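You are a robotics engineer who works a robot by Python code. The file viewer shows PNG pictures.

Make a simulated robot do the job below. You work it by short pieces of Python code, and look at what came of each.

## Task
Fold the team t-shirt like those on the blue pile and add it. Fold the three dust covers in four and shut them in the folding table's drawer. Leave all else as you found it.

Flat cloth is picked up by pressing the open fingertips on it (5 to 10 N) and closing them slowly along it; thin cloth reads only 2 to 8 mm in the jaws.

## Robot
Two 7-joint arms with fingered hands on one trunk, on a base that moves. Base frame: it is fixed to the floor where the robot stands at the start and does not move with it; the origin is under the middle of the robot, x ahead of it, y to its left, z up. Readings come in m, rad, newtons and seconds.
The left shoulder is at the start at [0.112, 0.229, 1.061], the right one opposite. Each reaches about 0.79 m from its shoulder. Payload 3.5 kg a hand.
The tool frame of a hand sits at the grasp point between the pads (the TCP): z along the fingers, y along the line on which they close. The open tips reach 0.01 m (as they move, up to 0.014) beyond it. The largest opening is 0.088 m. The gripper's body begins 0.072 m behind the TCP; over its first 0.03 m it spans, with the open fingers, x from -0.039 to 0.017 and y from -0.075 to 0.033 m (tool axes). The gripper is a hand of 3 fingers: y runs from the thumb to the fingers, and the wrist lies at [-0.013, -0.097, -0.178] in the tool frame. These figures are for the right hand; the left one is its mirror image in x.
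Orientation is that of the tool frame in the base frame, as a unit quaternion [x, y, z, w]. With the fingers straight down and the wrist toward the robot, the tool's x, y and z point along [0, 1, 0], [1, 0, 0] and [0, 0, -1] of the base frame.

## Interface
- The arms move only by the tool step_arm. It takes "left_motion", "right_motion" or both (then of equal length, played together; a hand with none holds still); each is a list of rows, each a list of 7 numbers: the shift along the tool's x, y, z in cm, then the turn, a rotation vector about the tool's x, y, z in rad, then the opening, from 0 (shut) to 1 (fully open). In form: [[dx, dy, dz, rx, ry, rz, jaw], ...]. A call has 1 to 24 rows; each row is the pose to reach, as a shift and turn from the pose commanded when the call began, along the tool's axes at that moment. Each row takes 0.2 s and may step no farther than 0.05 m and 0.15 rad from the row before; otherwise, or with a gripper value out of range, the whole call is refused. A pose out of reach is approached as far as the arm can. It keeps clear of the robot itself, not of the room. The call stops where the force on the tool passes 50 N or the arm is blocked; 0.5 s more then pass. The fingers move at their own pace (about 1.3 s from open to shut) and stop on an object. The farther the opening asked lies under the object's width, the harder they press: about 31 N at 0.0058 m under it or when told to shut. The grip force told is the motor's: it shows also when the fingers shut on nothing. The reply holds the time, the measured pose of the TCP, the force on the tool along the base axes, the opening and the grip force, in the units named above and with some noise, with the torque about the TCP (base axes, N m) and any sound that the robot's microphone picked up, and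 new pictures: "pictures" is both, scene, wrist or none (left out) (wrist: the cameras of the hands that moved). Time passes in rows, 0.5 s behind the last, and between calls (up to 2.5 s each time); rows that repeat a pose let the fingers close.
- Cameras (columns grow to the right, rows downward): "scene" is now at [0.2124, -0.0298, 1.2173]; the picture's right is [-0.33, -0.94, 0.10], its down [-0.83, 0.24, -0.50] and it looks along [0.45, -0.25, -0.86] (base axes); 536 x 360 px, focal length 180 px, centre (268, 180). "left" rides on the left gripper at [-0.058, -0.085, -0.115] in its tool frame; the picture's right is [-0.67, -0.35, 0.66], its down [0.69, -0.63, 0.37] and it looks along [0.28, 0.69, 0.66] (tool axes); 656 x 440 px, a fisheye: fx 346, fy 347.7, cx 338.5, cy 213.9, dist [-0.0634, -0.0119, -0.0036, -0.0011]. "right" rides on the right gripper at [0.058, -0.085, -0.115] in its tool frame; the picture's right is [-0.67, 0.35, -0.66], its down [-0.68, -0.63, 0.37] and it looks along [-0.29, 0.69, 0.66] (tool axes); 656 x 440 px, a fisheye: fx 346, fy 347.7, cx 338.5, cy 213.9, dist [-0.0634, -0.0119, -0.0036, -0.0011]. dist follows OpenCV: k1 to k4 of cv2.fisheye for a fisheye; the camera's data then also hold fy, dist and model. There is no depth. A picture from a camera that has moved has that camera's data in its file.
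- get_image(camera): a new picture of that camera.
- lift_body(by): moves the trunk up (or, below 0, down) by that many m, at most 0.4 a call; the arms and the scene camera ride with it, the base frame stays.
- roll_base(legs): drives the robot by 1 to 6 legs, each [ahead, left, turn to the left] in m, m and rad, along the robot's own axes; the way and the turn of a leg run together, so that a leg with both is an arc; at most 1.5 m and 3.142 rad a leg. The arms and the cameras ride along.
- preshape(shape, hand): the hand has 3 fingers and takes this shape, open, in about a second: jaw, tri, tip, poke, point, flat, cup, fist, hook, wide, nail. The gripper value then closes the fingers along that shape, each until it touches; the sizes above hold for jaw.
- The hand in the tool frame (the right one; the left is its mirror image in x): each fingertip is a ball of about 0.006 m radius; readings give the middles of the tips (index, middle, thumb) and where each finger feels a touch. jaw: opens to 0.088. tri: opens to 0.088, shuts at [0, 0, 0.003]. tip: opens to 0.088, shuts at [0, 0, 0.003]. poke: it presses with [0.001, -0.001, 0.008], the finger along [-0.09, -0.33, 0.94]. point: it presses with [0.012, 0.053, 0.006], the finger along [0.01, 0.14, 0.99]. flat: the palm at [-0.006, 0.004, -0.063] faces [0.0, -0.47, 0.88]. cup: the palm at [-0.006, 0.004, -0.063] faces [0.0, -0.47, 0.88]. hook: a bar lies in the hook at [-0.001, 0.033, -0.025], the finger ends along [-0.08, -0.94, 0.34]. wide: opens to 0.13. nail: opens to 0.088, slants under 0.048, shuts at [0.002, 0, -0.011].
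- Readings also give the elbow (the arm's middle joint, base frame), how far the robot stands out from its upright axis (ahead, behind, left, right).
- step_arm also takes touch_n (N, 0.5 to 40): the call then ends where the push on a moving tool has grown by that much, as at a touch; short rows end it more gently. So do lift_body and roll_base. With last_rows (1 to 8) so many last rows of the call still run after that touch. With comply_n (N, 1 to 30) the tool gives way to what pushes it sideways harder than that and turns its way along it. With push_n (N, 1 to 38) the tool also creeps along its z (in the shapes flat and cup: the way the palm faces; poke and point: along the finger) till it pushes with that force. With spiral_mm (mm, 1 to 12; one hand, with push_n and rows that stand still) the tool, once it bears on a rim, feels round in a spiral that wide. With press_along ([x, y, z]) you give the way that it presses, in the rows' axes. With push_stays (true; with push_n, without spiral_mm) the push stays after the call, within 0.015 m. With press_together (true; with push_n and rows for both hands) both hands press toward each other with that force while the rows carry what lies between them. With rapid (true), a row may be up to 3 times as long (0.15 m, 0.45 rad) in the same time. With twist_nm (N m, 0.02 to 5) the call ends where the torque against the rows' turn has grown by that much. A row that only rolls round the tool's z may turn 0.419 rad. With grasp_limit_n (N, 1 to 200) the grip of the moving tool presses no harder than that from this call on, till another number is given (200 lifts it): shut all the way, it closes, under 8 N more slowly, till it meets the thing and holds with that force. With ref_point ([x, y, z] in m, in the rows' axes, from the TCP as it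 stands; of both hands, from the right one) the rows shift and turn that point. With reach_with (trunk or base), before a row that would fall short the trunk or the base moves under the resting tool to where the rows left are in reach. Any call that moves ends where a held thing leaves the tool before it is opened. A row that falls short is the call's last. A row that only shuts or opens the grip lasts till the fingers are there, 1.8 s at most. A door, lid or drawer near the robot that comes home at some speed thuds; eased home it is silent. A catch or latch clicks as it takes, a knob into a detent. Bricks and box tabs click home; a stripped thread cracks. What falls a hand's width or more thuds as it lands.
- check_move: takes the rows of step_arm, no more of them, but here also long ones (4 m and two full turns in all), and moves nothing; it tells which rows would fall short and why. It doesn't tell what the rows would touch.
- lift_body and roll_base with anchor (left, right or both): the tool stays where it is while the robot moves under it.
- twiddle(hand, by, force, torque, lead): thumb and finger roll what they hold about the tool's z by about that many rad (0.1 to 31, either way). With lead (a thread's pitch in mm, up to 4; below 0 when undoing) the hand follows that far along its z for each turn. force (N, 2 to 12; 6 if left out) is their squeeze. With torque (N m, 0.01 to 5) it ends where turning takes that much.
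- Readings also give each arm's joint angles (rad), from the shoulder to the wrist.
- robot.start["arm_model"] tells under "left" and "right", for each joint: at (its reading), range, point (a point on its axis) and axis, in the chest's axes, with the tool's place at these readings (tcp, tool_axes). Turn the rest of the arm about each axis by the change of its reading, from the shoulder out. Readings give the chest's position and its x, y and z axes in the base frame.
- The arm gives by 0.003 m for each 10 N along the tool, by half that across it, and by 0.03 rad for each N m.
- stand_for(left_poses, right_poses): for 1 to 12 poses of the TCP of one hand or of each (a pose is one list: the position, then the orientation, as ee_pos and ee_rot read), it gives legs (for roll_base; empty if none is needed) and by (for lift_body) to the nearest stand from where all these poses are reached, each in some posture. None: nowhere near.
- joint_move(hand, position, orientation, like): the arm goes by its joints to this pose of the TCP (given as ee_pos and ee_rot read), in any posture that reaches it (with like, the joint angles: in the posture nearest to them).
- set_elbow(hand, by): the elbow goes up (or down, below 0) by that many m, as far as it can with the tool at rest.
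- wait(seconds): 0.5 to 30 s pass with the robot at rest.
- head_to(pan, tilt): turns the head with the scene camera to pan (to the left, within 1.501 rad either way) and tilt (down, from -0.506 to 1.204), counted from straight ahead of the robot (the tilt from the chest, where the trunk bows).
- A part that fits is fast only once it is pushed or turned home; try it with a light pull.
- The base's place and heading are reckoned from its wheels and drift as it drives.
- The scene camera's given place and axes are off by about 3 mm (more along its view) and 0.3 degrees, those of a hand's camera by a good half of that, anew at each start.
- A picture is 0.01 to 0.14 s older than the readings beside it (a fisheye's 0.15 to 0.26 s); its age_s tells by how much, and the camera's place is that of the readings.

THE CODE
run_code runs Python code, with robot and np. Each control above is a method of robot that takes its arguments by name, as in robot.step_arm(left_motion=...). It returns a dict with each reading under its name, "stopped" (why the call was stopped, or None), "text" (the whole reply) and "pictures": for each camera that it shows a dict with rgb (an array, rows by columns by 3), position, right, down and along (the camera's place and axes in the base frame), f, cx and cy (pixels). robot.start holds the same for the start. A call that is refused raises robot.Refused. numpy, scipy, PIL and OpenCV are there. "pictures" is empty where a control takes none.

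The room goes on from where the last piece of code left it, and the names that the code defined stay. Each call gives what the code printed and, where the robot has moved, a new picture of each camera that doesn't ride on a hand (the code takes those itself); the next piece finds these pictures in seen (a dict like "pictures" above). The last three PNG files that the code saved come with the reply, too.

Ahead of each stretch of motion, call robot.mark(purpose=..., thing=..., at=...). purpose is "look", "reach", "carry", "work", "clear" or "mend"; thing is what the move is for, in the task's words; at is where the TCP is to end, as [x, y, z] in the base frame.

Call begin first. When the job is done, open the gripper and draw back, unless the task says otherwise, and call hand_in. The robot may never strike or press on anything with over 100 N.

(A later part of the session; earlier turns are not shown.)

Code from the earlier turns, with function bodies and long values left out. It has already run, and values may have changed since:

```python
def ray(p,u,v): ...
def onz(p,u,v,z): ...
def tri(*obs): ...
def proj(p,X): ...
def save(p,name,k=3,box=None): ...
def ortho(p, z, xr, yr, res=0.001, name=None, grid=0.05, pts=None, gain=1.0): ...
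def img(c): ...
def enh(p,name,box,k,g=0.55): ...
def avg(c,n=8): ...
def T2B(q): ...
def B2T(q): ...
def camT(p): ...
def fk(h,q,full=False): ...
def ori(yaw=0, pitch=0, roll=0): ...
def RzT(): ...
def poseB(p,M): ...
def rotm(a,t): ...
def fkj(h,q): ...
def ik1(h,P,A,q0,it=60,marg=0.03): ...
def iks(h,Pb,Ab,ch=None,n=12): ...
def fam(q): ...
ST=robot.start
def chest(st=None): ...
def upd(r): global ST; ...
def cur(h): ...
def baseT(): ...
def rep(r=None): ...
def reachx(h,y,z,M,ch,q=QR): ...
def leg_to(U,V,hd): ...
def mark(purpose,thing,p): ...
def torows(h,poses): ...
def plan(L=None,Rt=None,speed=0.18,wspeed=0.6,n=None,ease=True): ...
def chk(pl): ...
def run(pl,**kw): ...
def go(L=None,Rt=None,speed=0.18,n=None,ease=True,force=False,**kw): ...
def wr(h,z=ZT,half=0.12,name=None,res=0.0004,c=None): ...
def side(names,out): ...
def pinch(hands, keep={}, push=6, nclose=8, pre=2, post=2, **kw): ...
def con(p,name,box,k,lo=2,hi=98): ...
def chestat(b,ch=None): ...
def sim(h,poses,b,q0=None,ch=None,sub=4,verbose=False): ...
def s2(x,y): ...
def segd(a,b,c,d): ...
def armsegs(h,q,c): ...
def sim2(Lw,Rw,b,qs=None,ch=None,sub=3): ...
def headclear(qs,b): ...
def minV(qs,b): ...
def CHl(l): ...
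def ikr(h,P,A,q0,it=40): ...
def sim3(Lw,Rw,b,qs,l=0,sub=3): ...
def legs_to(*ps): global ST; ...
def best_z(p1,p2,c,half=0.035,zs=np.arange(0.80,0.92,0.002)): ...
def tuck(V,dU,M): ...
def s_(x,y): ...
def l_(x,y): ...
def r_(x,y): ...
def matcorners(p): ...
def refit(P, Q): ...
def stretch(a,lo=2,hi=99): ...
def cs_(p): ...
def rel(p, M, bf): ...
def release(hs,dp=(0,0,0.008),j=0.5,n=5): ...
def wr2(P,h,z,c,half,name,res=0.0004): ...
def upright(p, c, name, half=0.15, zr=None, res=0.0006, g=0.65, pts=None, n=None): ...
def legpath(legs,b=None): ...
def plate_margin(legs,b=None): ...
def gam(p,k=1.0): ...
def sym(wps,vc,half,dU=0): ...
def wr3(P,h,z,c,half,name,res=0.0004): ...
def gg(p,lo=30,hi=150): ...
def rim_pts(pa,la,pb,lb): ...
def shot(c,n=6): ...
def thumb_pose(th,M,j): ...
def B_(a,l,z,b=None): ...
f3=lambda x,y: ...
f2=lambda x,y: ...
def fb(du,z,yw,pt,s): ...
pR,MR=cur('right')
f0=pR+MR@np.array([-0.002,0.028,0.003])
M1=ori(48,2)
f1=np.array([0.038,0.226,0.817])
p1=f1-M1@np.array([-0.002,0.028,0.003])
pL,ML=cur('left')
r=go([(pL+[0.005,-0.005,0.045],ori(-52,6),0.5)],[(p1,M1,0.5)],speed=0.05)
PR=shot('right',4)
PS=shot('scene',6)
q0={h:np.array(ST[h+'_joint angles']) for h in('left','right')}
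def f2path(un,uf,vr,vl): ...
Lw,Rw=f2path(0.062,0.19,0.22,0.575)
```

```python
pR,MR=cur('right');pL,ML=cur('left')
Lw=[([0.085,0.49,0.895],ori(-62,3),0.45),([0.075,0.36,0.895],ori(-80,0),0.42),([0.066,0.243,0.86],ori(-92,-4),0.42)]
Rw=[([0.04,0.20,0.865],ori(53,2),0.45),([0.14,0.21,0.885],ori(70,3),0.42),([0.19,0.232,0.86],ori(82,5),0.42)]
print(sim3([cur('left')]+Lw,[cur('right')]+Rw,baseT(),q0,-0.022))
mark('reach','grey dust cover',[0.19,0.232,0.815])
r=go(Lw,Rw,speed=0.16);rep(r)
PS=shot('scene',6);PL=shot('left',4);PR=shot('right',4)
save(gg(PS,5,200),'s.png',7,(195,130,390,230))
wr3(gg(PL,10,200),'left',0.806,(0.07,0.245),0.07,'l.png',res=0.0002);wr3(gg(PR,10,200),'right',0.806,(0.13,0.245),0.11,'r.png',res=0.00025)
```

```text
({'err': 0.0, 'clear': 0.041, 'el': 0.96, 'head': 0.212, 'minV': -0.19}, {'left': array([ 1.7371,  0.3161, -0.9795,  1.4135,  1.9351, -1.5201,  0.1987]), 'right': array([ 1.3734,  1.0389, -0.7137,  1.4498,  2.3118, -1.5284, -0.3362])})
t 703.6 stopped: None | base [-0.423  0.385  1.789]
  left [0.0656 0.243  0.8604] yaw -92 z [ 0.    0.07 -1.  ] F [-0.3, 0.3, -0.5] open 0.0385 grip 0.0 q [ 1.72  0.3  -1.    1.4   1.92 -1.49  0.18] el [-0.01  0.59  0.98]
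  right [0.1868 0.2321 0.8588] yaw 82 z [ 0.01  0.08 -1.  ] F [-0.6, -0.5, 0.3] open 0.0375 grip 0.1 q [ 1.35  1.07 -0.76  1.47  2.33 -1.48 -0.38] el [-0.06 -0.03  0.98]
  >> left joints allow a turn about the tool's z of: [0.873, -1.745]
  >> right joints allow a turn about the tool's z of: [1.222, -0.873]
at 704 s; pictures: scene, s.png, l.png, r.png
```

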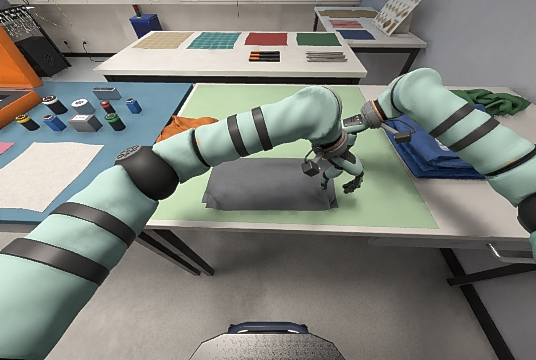

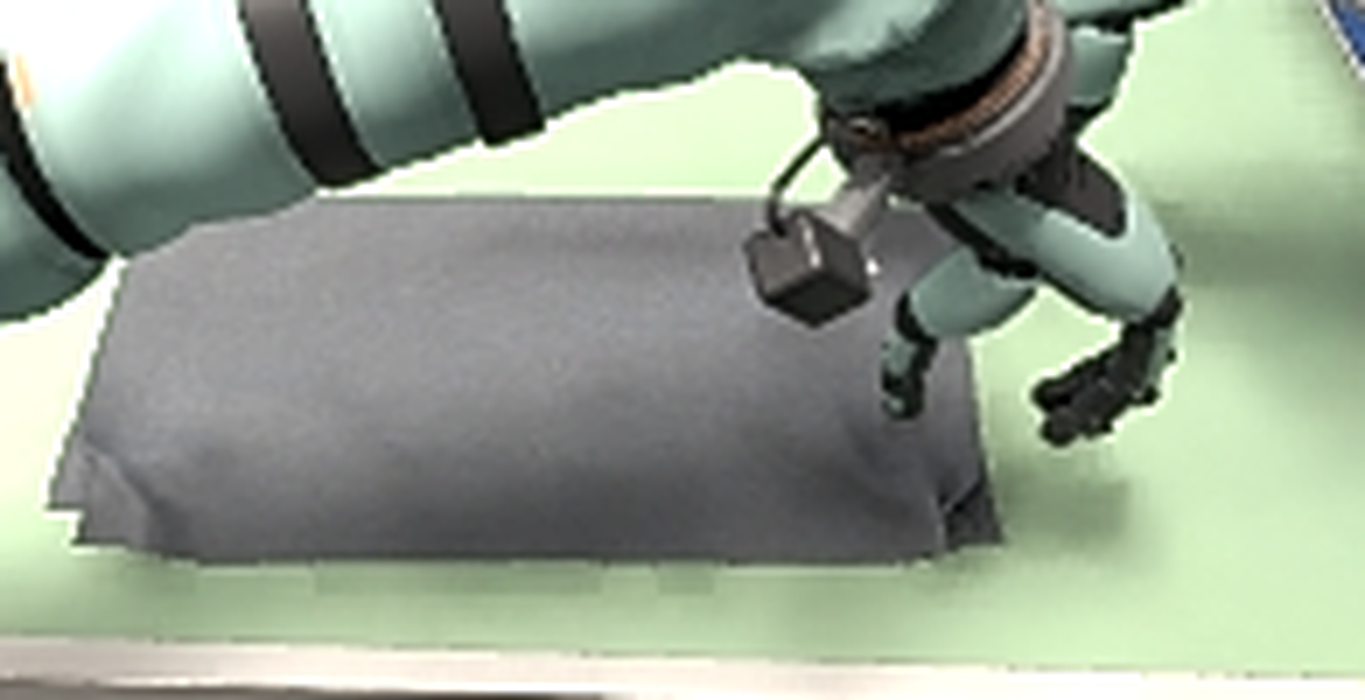

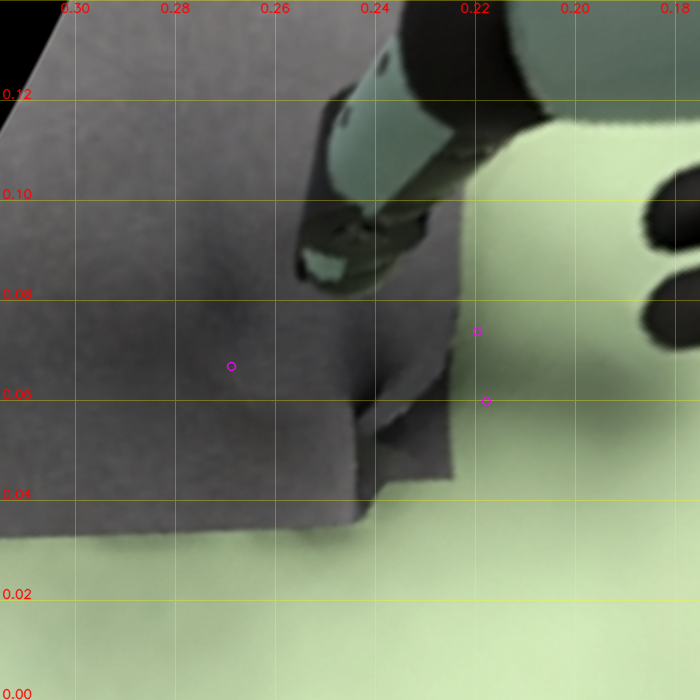

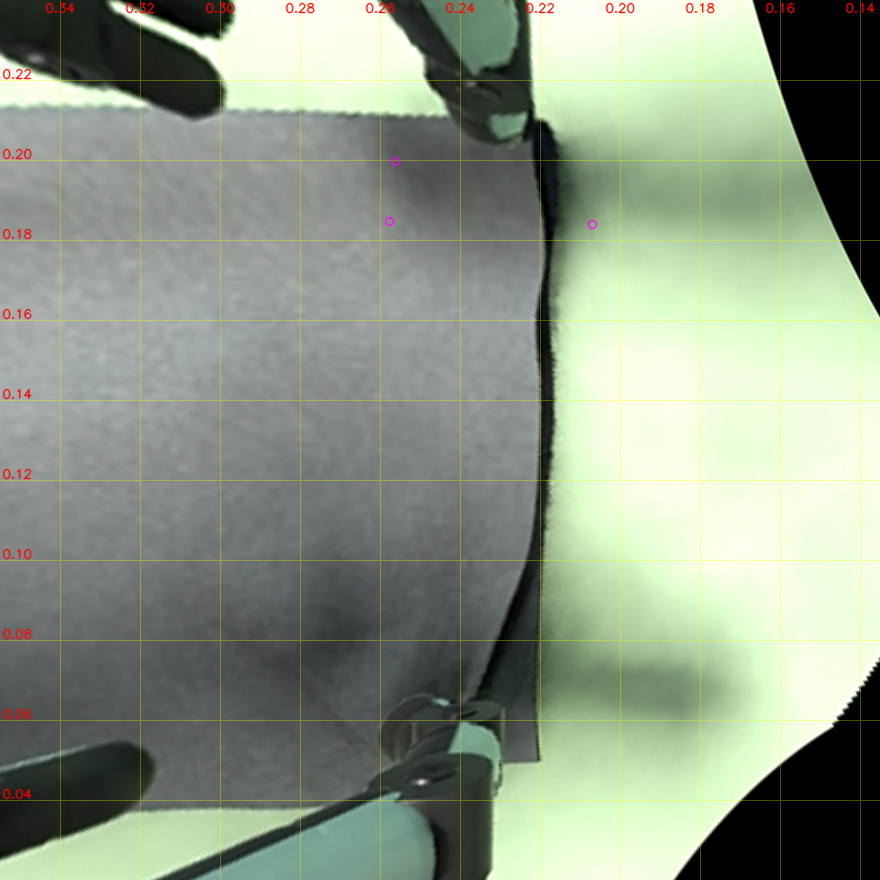

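```python
mark('reach','grey dust cover',[0.187,0.234,0.815])
r=go([([0.067,0.2405,0.816],ori(-92,-5),0.42)],[([0.1875,0.234,0.816],ori(84,5),0.42)],speed=0.06);rep(r)
r=pinch(['left','right'],{'left':-0.6,'right':0.6},push=6,nclose=7,pre=2);rep(r);print(ST['left_fingertips'],ST['right_fingertips'])
PL=shot('left',3);PR=shot('right',3)
save(gg(PR,5,170),'r.png',4,(190,160,430,380));save(gg(PL,5,170),'l.png',4,(240,160,480,380))
```

```text
t 705.5 stopped: None | base [-0.423  0.385  1.789]
  left [0.067  0.2416 0.8166] yaw -92 z [-0.    0.09 -1.  ] F [0.3, 0.2, 1.0] open 0.0385 grip 0.0 q [ 1.66  0.26 -1.03  1.37  1.85 -1.45  0.13] el [-0.01  0.59  0.96]
  right [0.1893 0.2325 0.815 ] yaw 84 z [ 0.01  0.09 -1.  ] F [-0.5, 0.0, 0.4] open 0.0375 grip 0.0 q [ 1.28  1.02 -0.76  1.43  2.28 -1.44 -0.48] el [-0.06 -0.03  0.95]
  >> left joints allow a turn about the tool's z of: [0.873, -1.92]
  >> right joints allow a turn about the tool's z of: [1.222, -1.047]
t 708.2 stopped: None | base [-0.423  0.385  1.789]
  left [0.0677 0.2516 0.8096] yaw -92 z [-0.    0.08 -1.  ] F [0.4, -1.4, 8.6] open 0.0058 grip 31.3 q [ 1.62  0.29 -1.03  1.4   1.84 -1.44  0.12] el [-0.01  0.6   0.95]
  right [0.1904 0.2472 0.8094] yaw 84 z [ 0.01  0.09 -1.  ] F [-0.3, -0.6, 7.1] open 0.0048 grip 31.3 q [ 1.28  0.98 -0.77  1.42  2.25 -1.42 -0.47] el [-0.05 -0.02  0.95]
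  >> left joints allow a turn about the tool's z of: [1.047, -2.094]
  >> right joints allow a turn about the tool's z of: [1.222, -1.222]
[[-0.0056, 0.009, 0.0016], [0.0096, 0.0042, 0.0013], [-0.002, -0.002, -0.0008]] [[0.0053, 0.0082, 0.0023], [-0.0111, 0.0044, 0.0006], [0.002, -0.0001, -0.0004]]
at 710 s; pictures: scene, r.png, l.png
```

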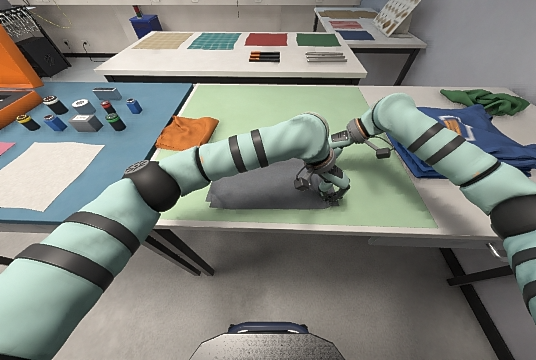

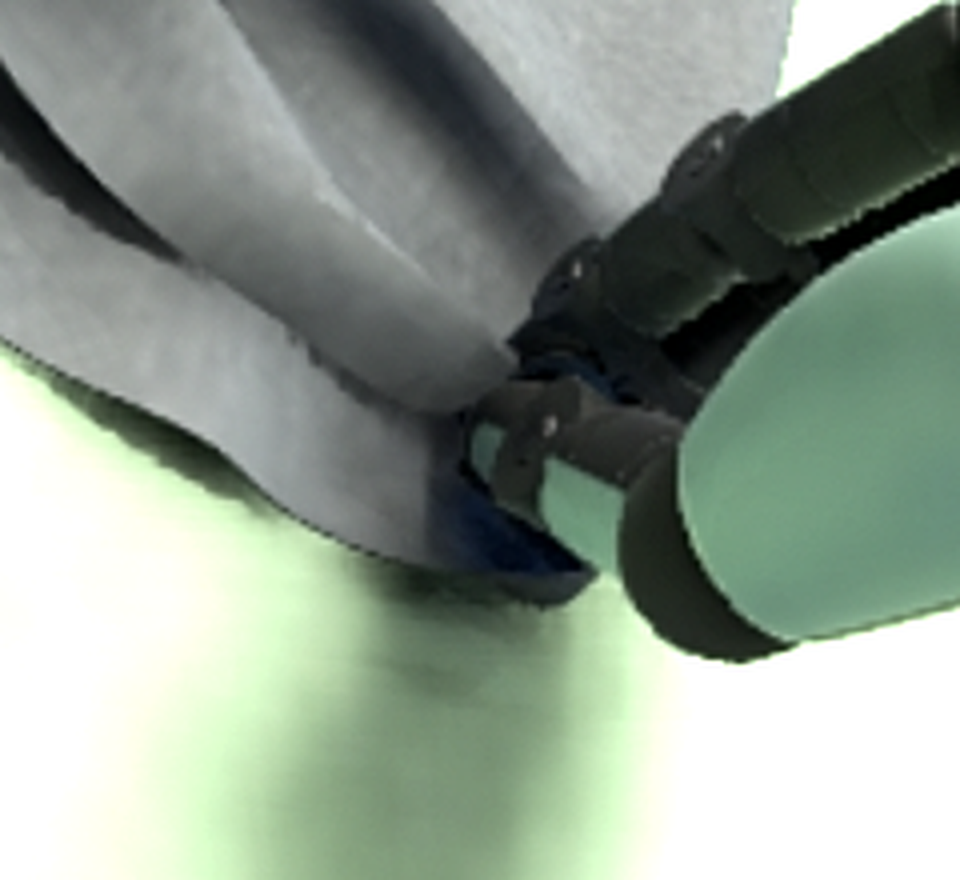

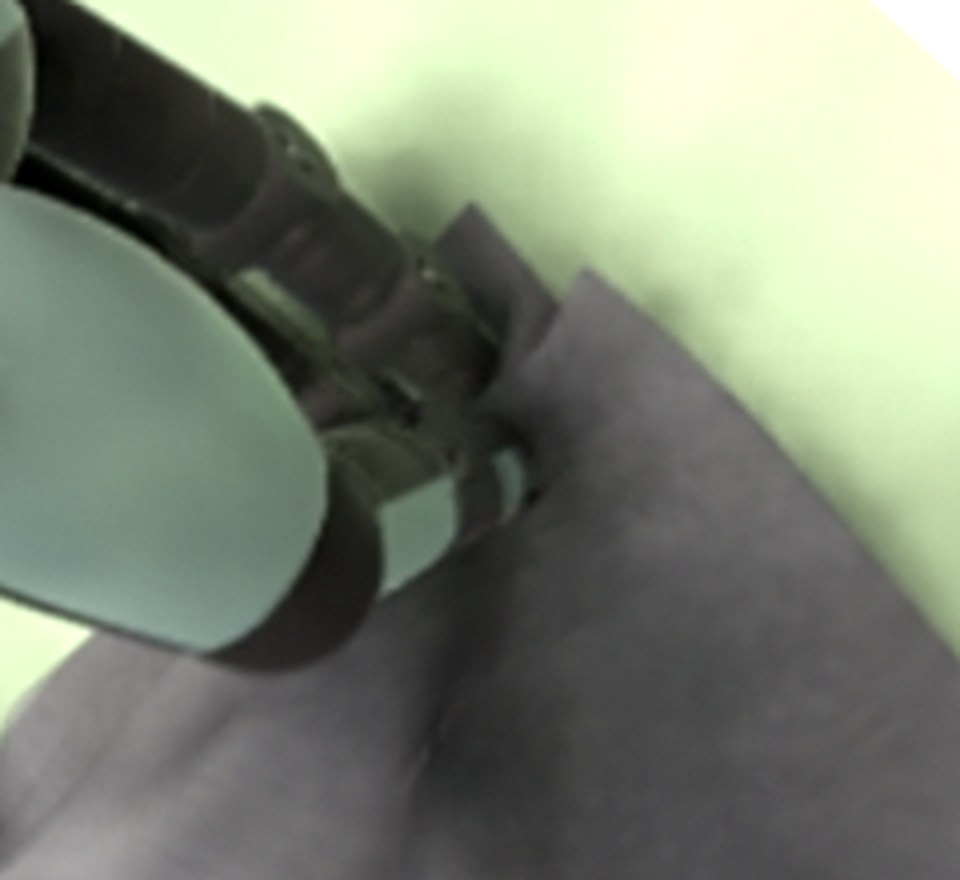

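```python
pR,MR=cur('right');pL,ML=cur('left')
mark('work','grey dust cover',[0.19,0.55,0.825])
r=go([(pL+[0,0.003,0.02],ML,0),(pL+[0,0.012,0.045],ori(-92,-2),0)],[(pR+[0,0.003,0.02],MR,0),(pR+[0,0.012,0.045],ori(82,3),0)],speed=0.06);rep(r)
PS=shot('scene',6);PL=shot('left',3);PR=shot('right',3)
save(gg(PR,5,170),'r.png',2);save(gg(PL,5,170),'l.png',2);save(gg(PS,5,200),'s.png',7,(195,130,390,230))
```

```text
t 711.6 stopped: None | base [-0.423  0.385  1.789]
  left [0.0672 0.2646 0.8541] yaw -92 z [ 0.    0.04 -1.  ] F [2.2, -2.1, 0.3] open 0.0024 grip 30.8 q [ 1.66  0.37 -0.98  1.48  1.91 -1.47  0.16] el [-0.01  0.62  0.98]
  right [0.1922 0.2571 0.8503] yaw 82 z [ 0.01  0.04 -1.  ] F [-1.6, 0.9, -0.2] open 0.0033 grip 30.9 q [ 1.4   1.   -0.8   1.45  2.25 -1.48 -0.32] el [-0.05 -0.01  0.98]
  >> left joints allow a turn about the tool's z of: [1.222, -2.094]
  >> right joints allow a turn about the tool's z of: [1.222, -1.047]
at 712 s; pictures: scene, r.png, l.png, s.png
```

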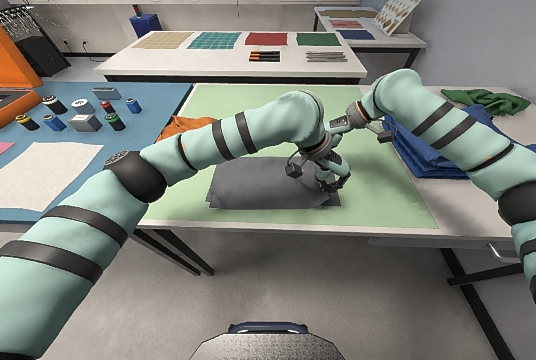

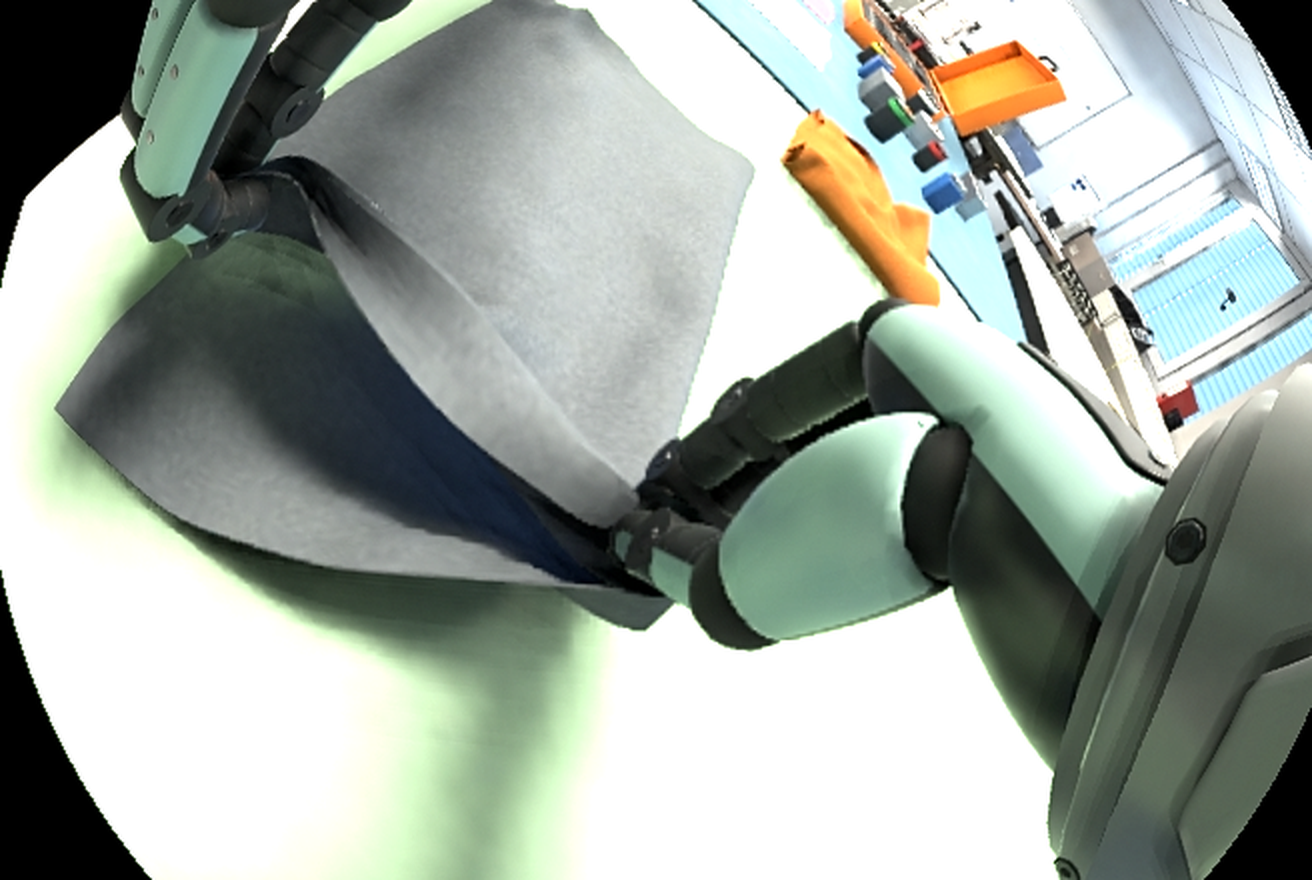

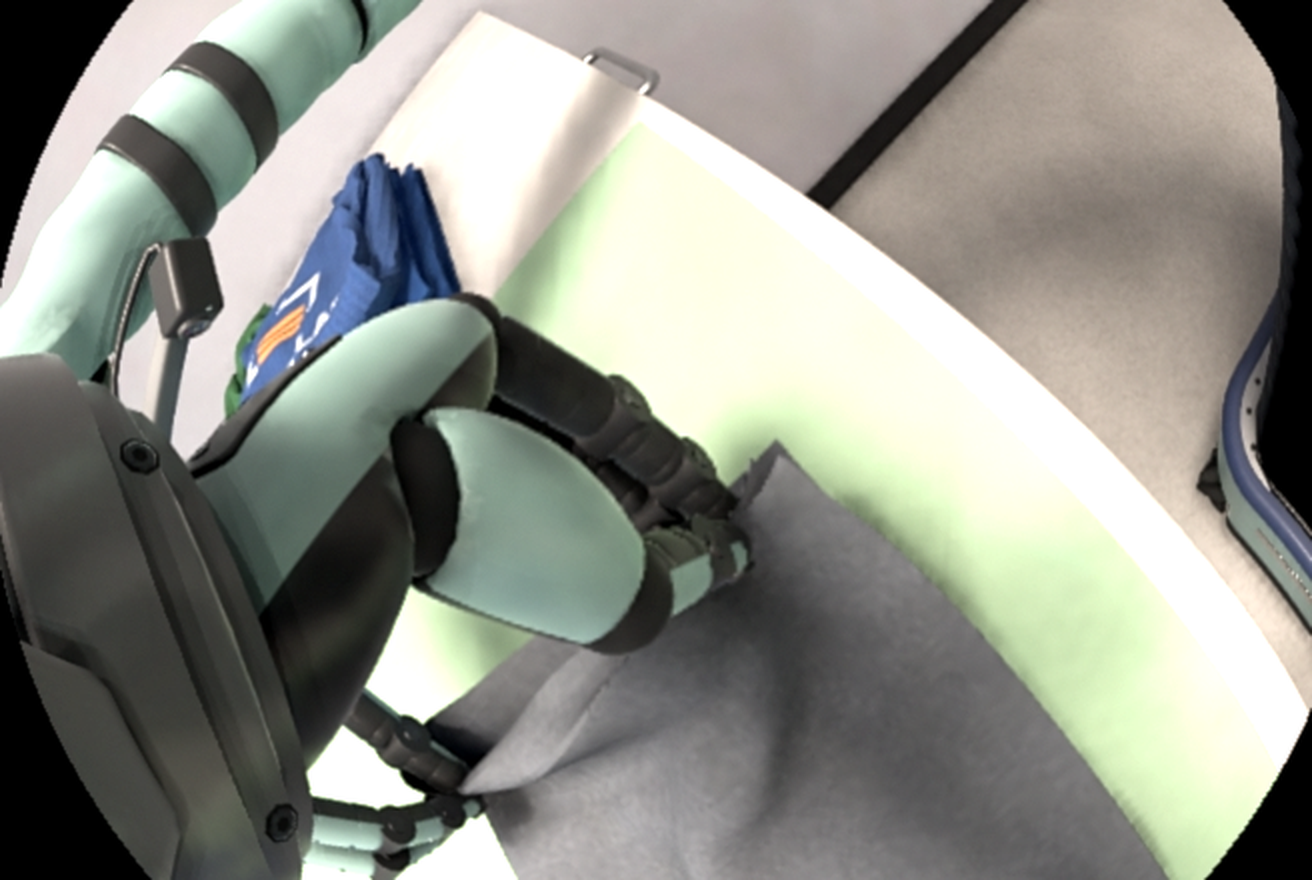

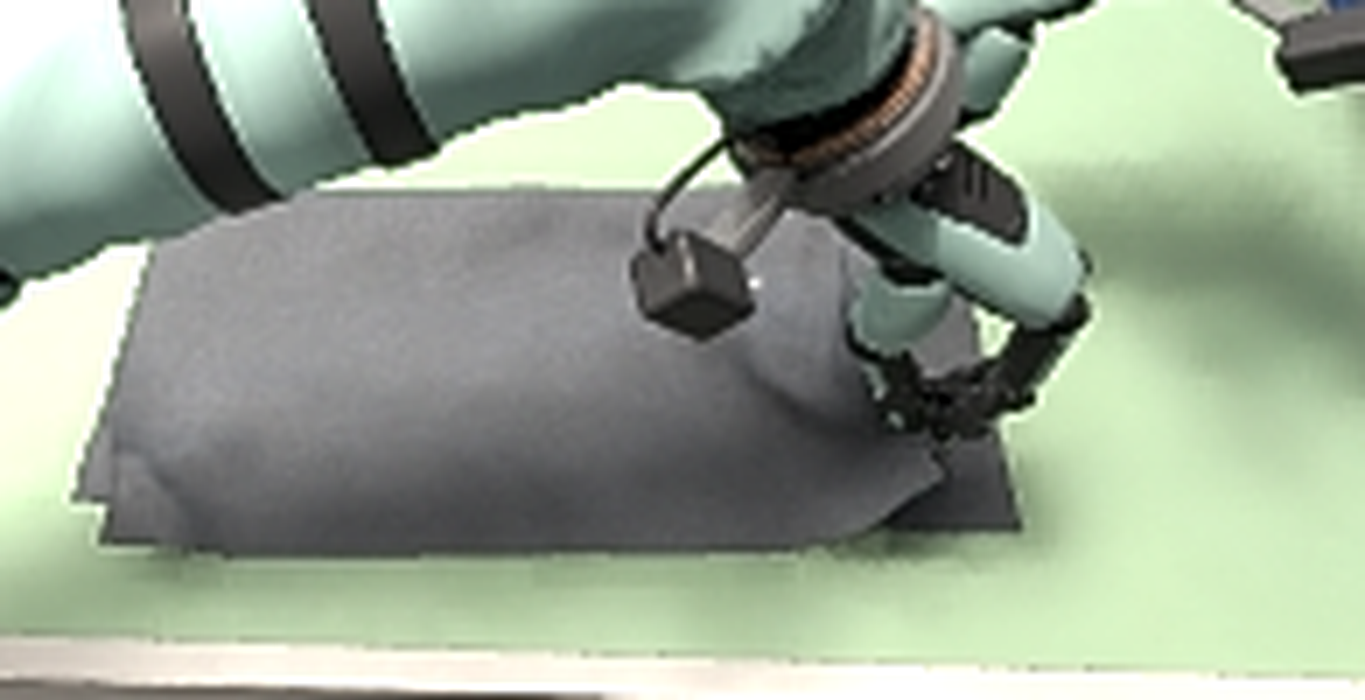

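```python
mark('mend','grey dust cover',[0.068,0.25,0.817])
r=go([([0.069,0.252,0.818],ori(-92,-3),0)],[([0.19,0.246,0.822],ori(83,4),0)],speed=0.06)
r=release(['left'],dp=(0,-0.003,0.016),j=0.52,n=6);rep(r);print(ST['left_fingertips'])
PS=shot('scene',6);PL=shot('left',4);PR=shot('right',3)
wr3(gg(PL,10,200),'left',0.805,(0.07,0.245),0.07,'l.png',res=0.0002);save(gg(PR,5,170),'r.png',2);save(gg(PS,5,200),'s.png',7,(195,130,390,230))
```

```text
t 714.8 stopped: None | base [-0.423  0.385  1.789]
  left [0.0679 0.248  0.8322] yaw -92 z [ 0.    0.05 -1.  ] F [-0.5, -0.9, 0.5] open 0.0442 grip 0.0 q [ 1.65  0.31 -1.01  1.42  1.86 -1.44  0.14] el [-0.02  0.6   0.96]
  right [0.1875 0.2461 0.8244] yaw 83 z [ 0.01  0.08 -1.  ] F [0.3, -0.4, -0.2] open 0.0033 grip 30.9 q [ 1.31  1.01 -0.77  1.46  2.24 -1.43 -0.4 ] el [-0.05 -0.02  0.96]
  >> left joints allow a turn about the tool's z of: [1.047, -1.92]
[[-0.0051, 0.0286, 0.0029], [0.0086, 0.0286, 0.0028], [0.0, -0.03, 0.0033]]
at 715 s; pictures: scene, l.png, r.png, s.png
```

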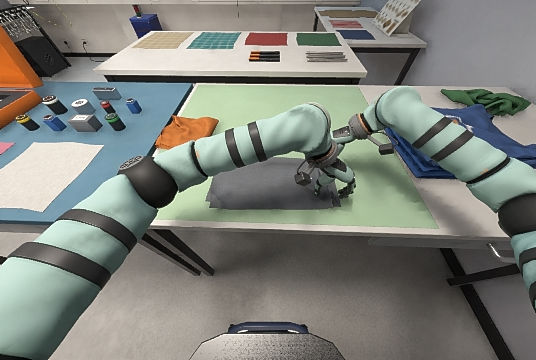

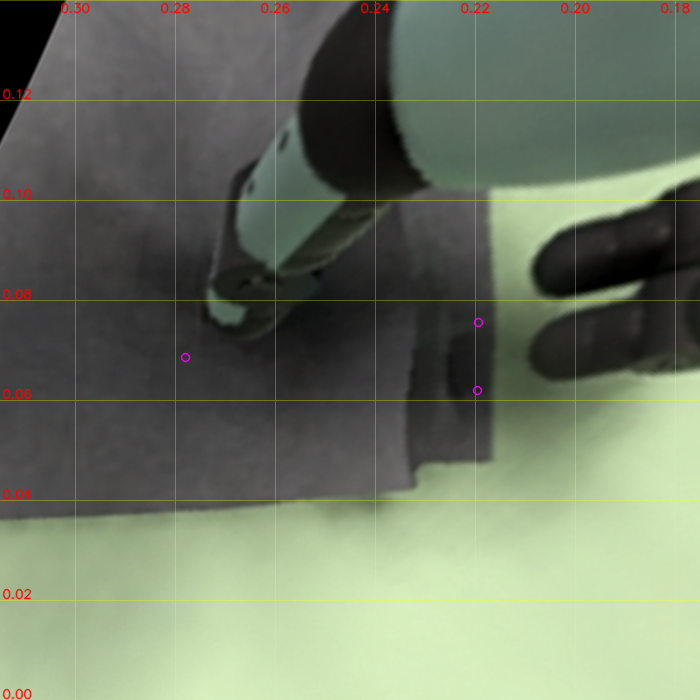

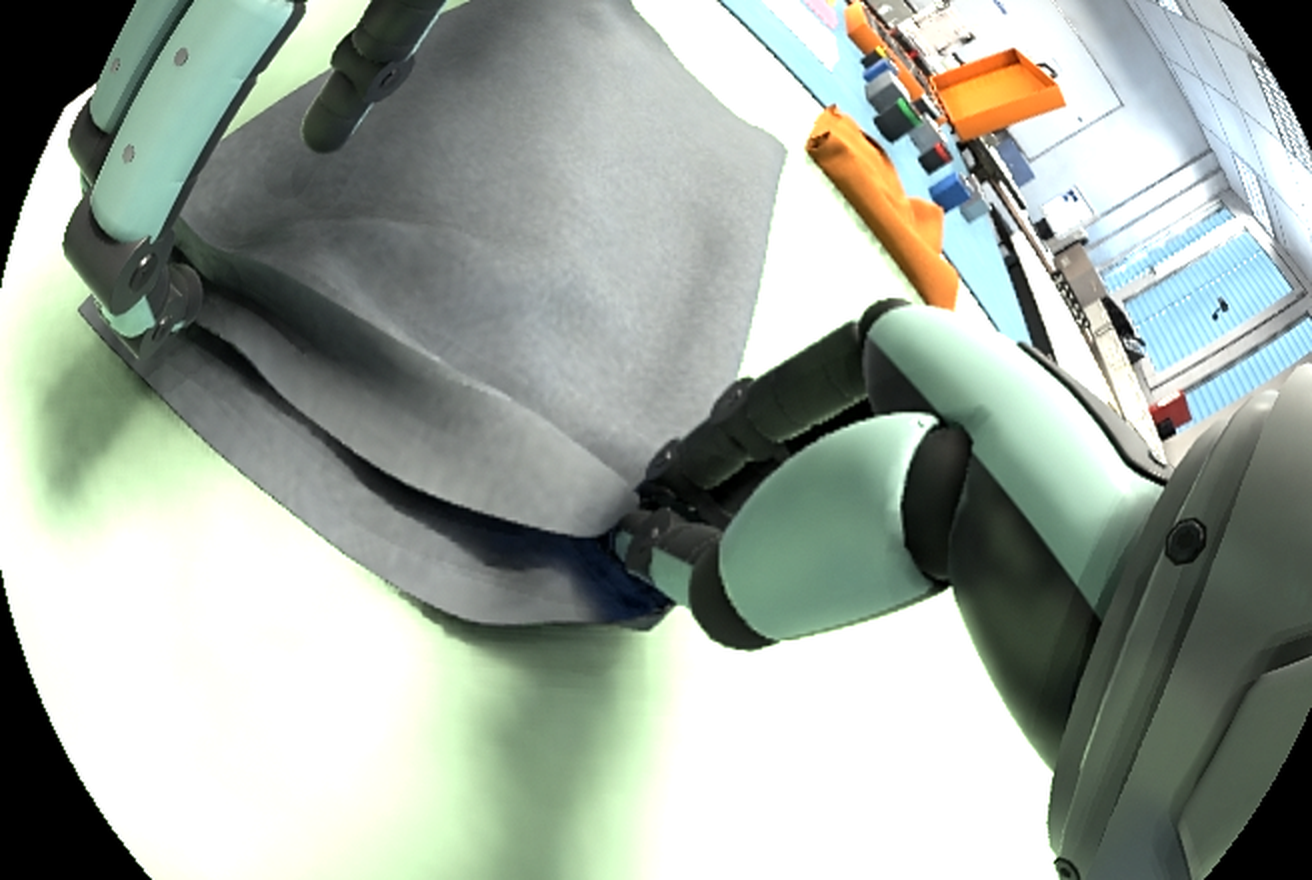

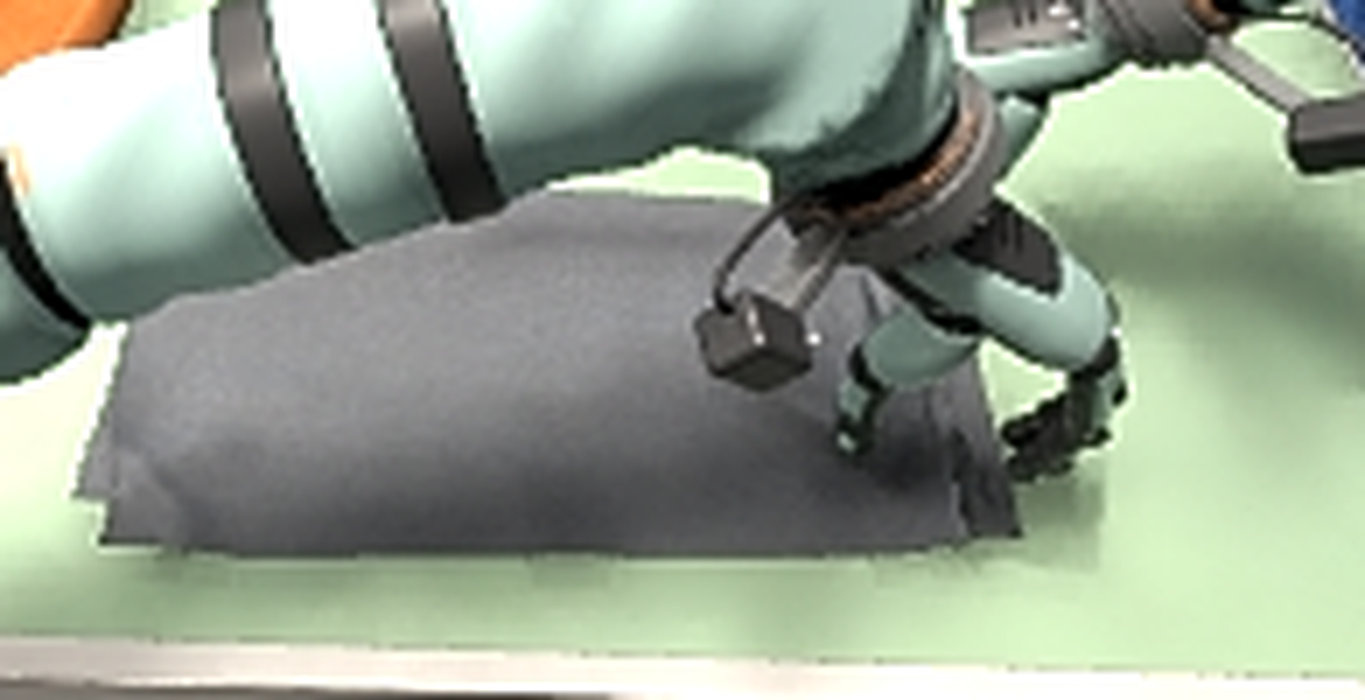

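```python
mark('mend','grey dust cover',[0.068,0.256,0.81])
r=go([([0.069,0.2505,0.8145],ori(-92,-4),0.52)],None,speed=0.05)
r=pinch(['left'],{'left':-0.3},push=8,nclose=9,pre=3);rep(r);print(ST['left_fingertips'])
PL=shot('left',3);PR=shot('right',3)
save(gg(PR,5,170),'r.png',3,(0,0,360,340));save(gg(PL,5,170),'l.png',4,(240,160,480,380))
```

```text
t 720.2 stopped: None | base [-0.423  0.385  1.789]
  left [0.0703 0.2571 0.8094] yaw -92 z [ 0.    0.07 -1.  ] F [0.9, -0.9, 9.9] open 0.0053 grip 31.1 q [ 1.61  0.31 -1.03  1.42  1.84 -1.43  0.1 ] el [-0.01  0.61  0.95]
  right [0.1871 0.2462 0.8246] yaw 83 z [ 0.01  0.08 -1.  ] F [0.2, -0.7, 0.4] open 0.0033 grip 30.9 q [ 1.31  1.01 -0.77  1.46  2.24 -1.43 -0.4 ] el [-0.06 -0.02  0.96]
  >> left joints allow a turn about the tool's z of: [1.047, -2.094]
[[-0.0051, 0.007, 0.002], [0.0102, 0.0072, 0.0005], [0.0004, -0.0008, 0.0006]]
at 722 s; pictures: scene, r.png, l.png
```

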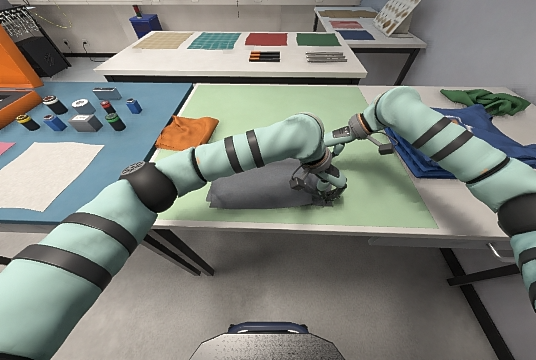

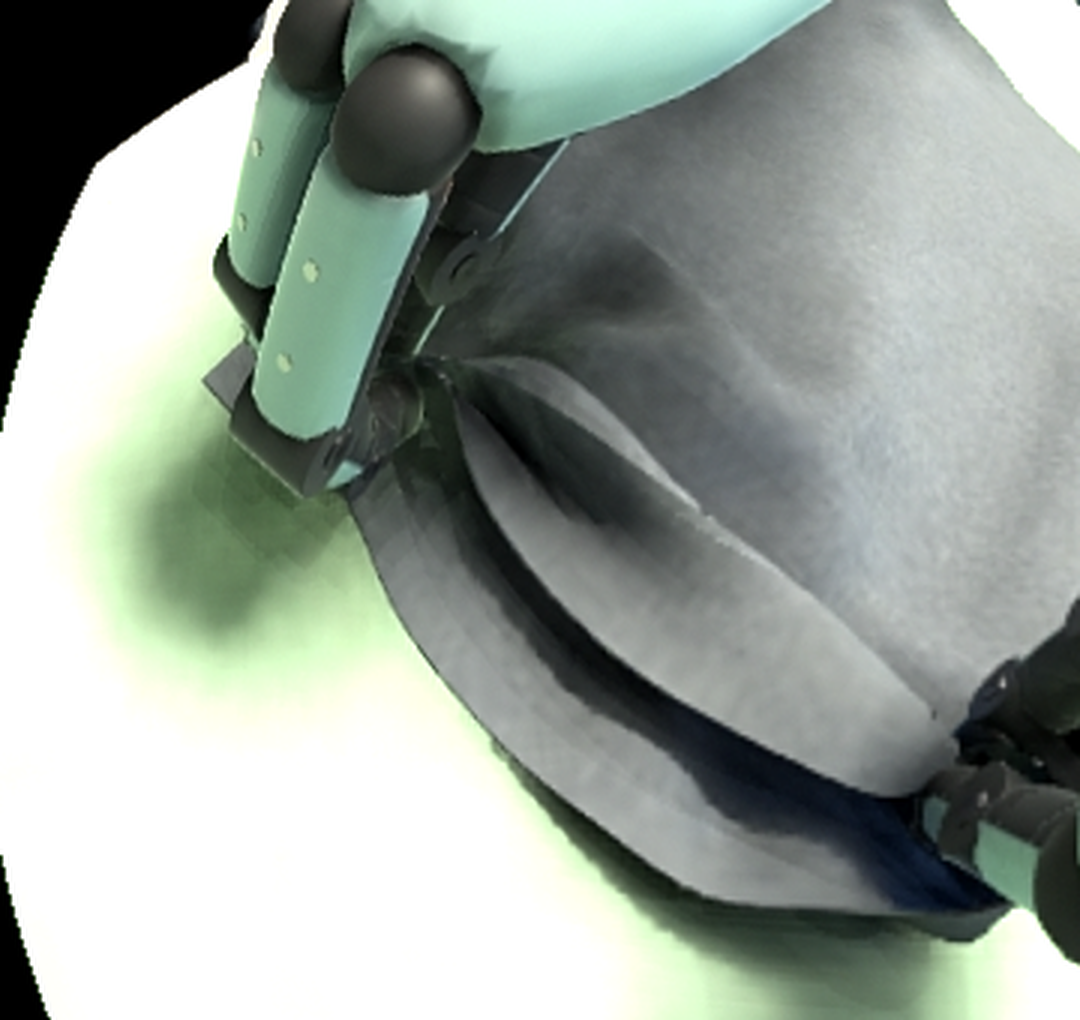

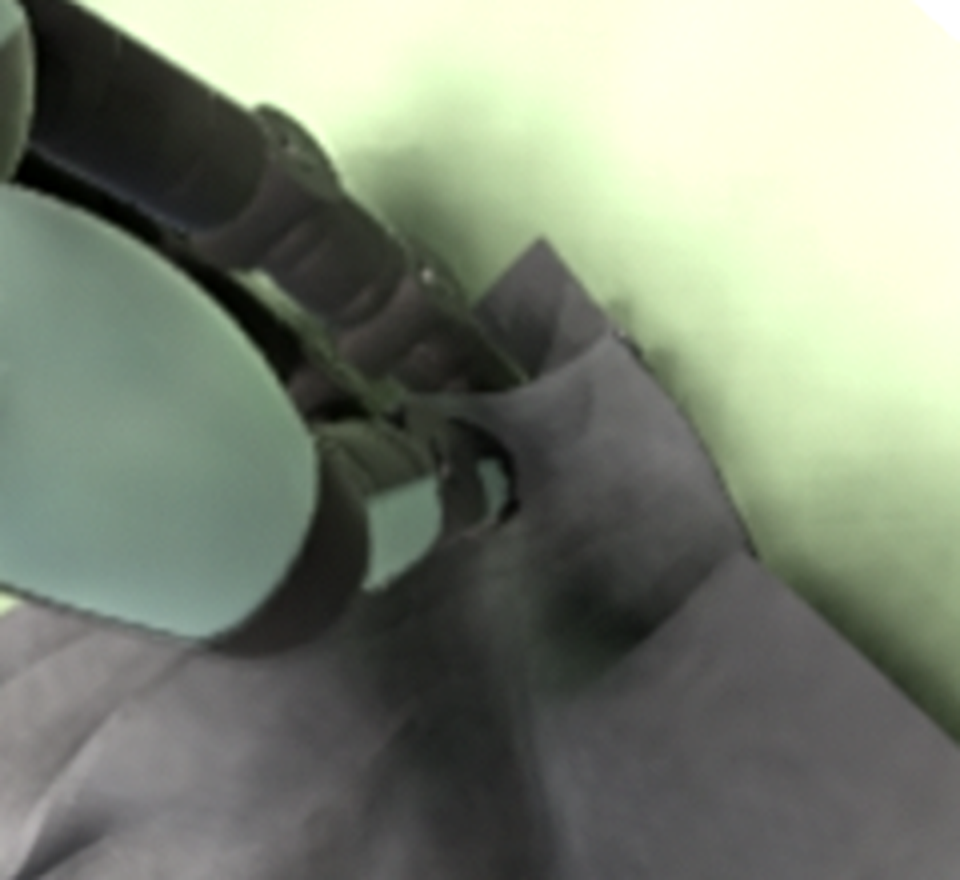

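```python
pR,MR=cur('right');pL,ML=cur('left')
mark('work','grey dust cover',[0.19,0.55,0.825])
r=go([(pL+[0,0.002,0.02],ML,0),([0.071,0.266,0.852],ori(-92,-2),0)],[(pR+[0,0.002,0.01],MR,0),([0.188,0.257,0.852],ori(82,3),0)],speed=0.06);rep(r)
PS=shot('scene',6);PL=shot('left',3);PR=shot('right',3)
save(gg(PR,5,170),'r.png',2);save(gg(PL,5,170),'l.png',2);save(gg(PS,5,200),'s.png',7,(195,130,390,230))
```

```text
t 723.2 stopped: None | base [-0.423  0.385  1.789]
  left [0.0716 0.2652 0.8487] yaw -92 z [-0.    0.04 -1.  ] F [-0.1, -0.8, 0.6] open 0.0026 grip 31.2 q [ 1.66  0.37 -0.99  1.47  1.91 -1.46  0.14] el [-0.01  0.62  0.97]
  right [0.1885 0.2577 0.8505] yaw 82 z [ 0.    0.05 -1.  ] F [-0.1, -0.1, 0.0] open 0.0033 grip 31.4 q [ 1.39  1.   -0.79  1.46  2.25 -1.48 -0.31] el [-0.05 -0.01  0.98]
  >> left joints allow a turn about the tool's z of: [1.222, -2.094]
  >> right joints allow a turn about the tool's z of: [1.222, -1.047]
at 725 s; pictures: scene, r.png, l.png, s.png
```

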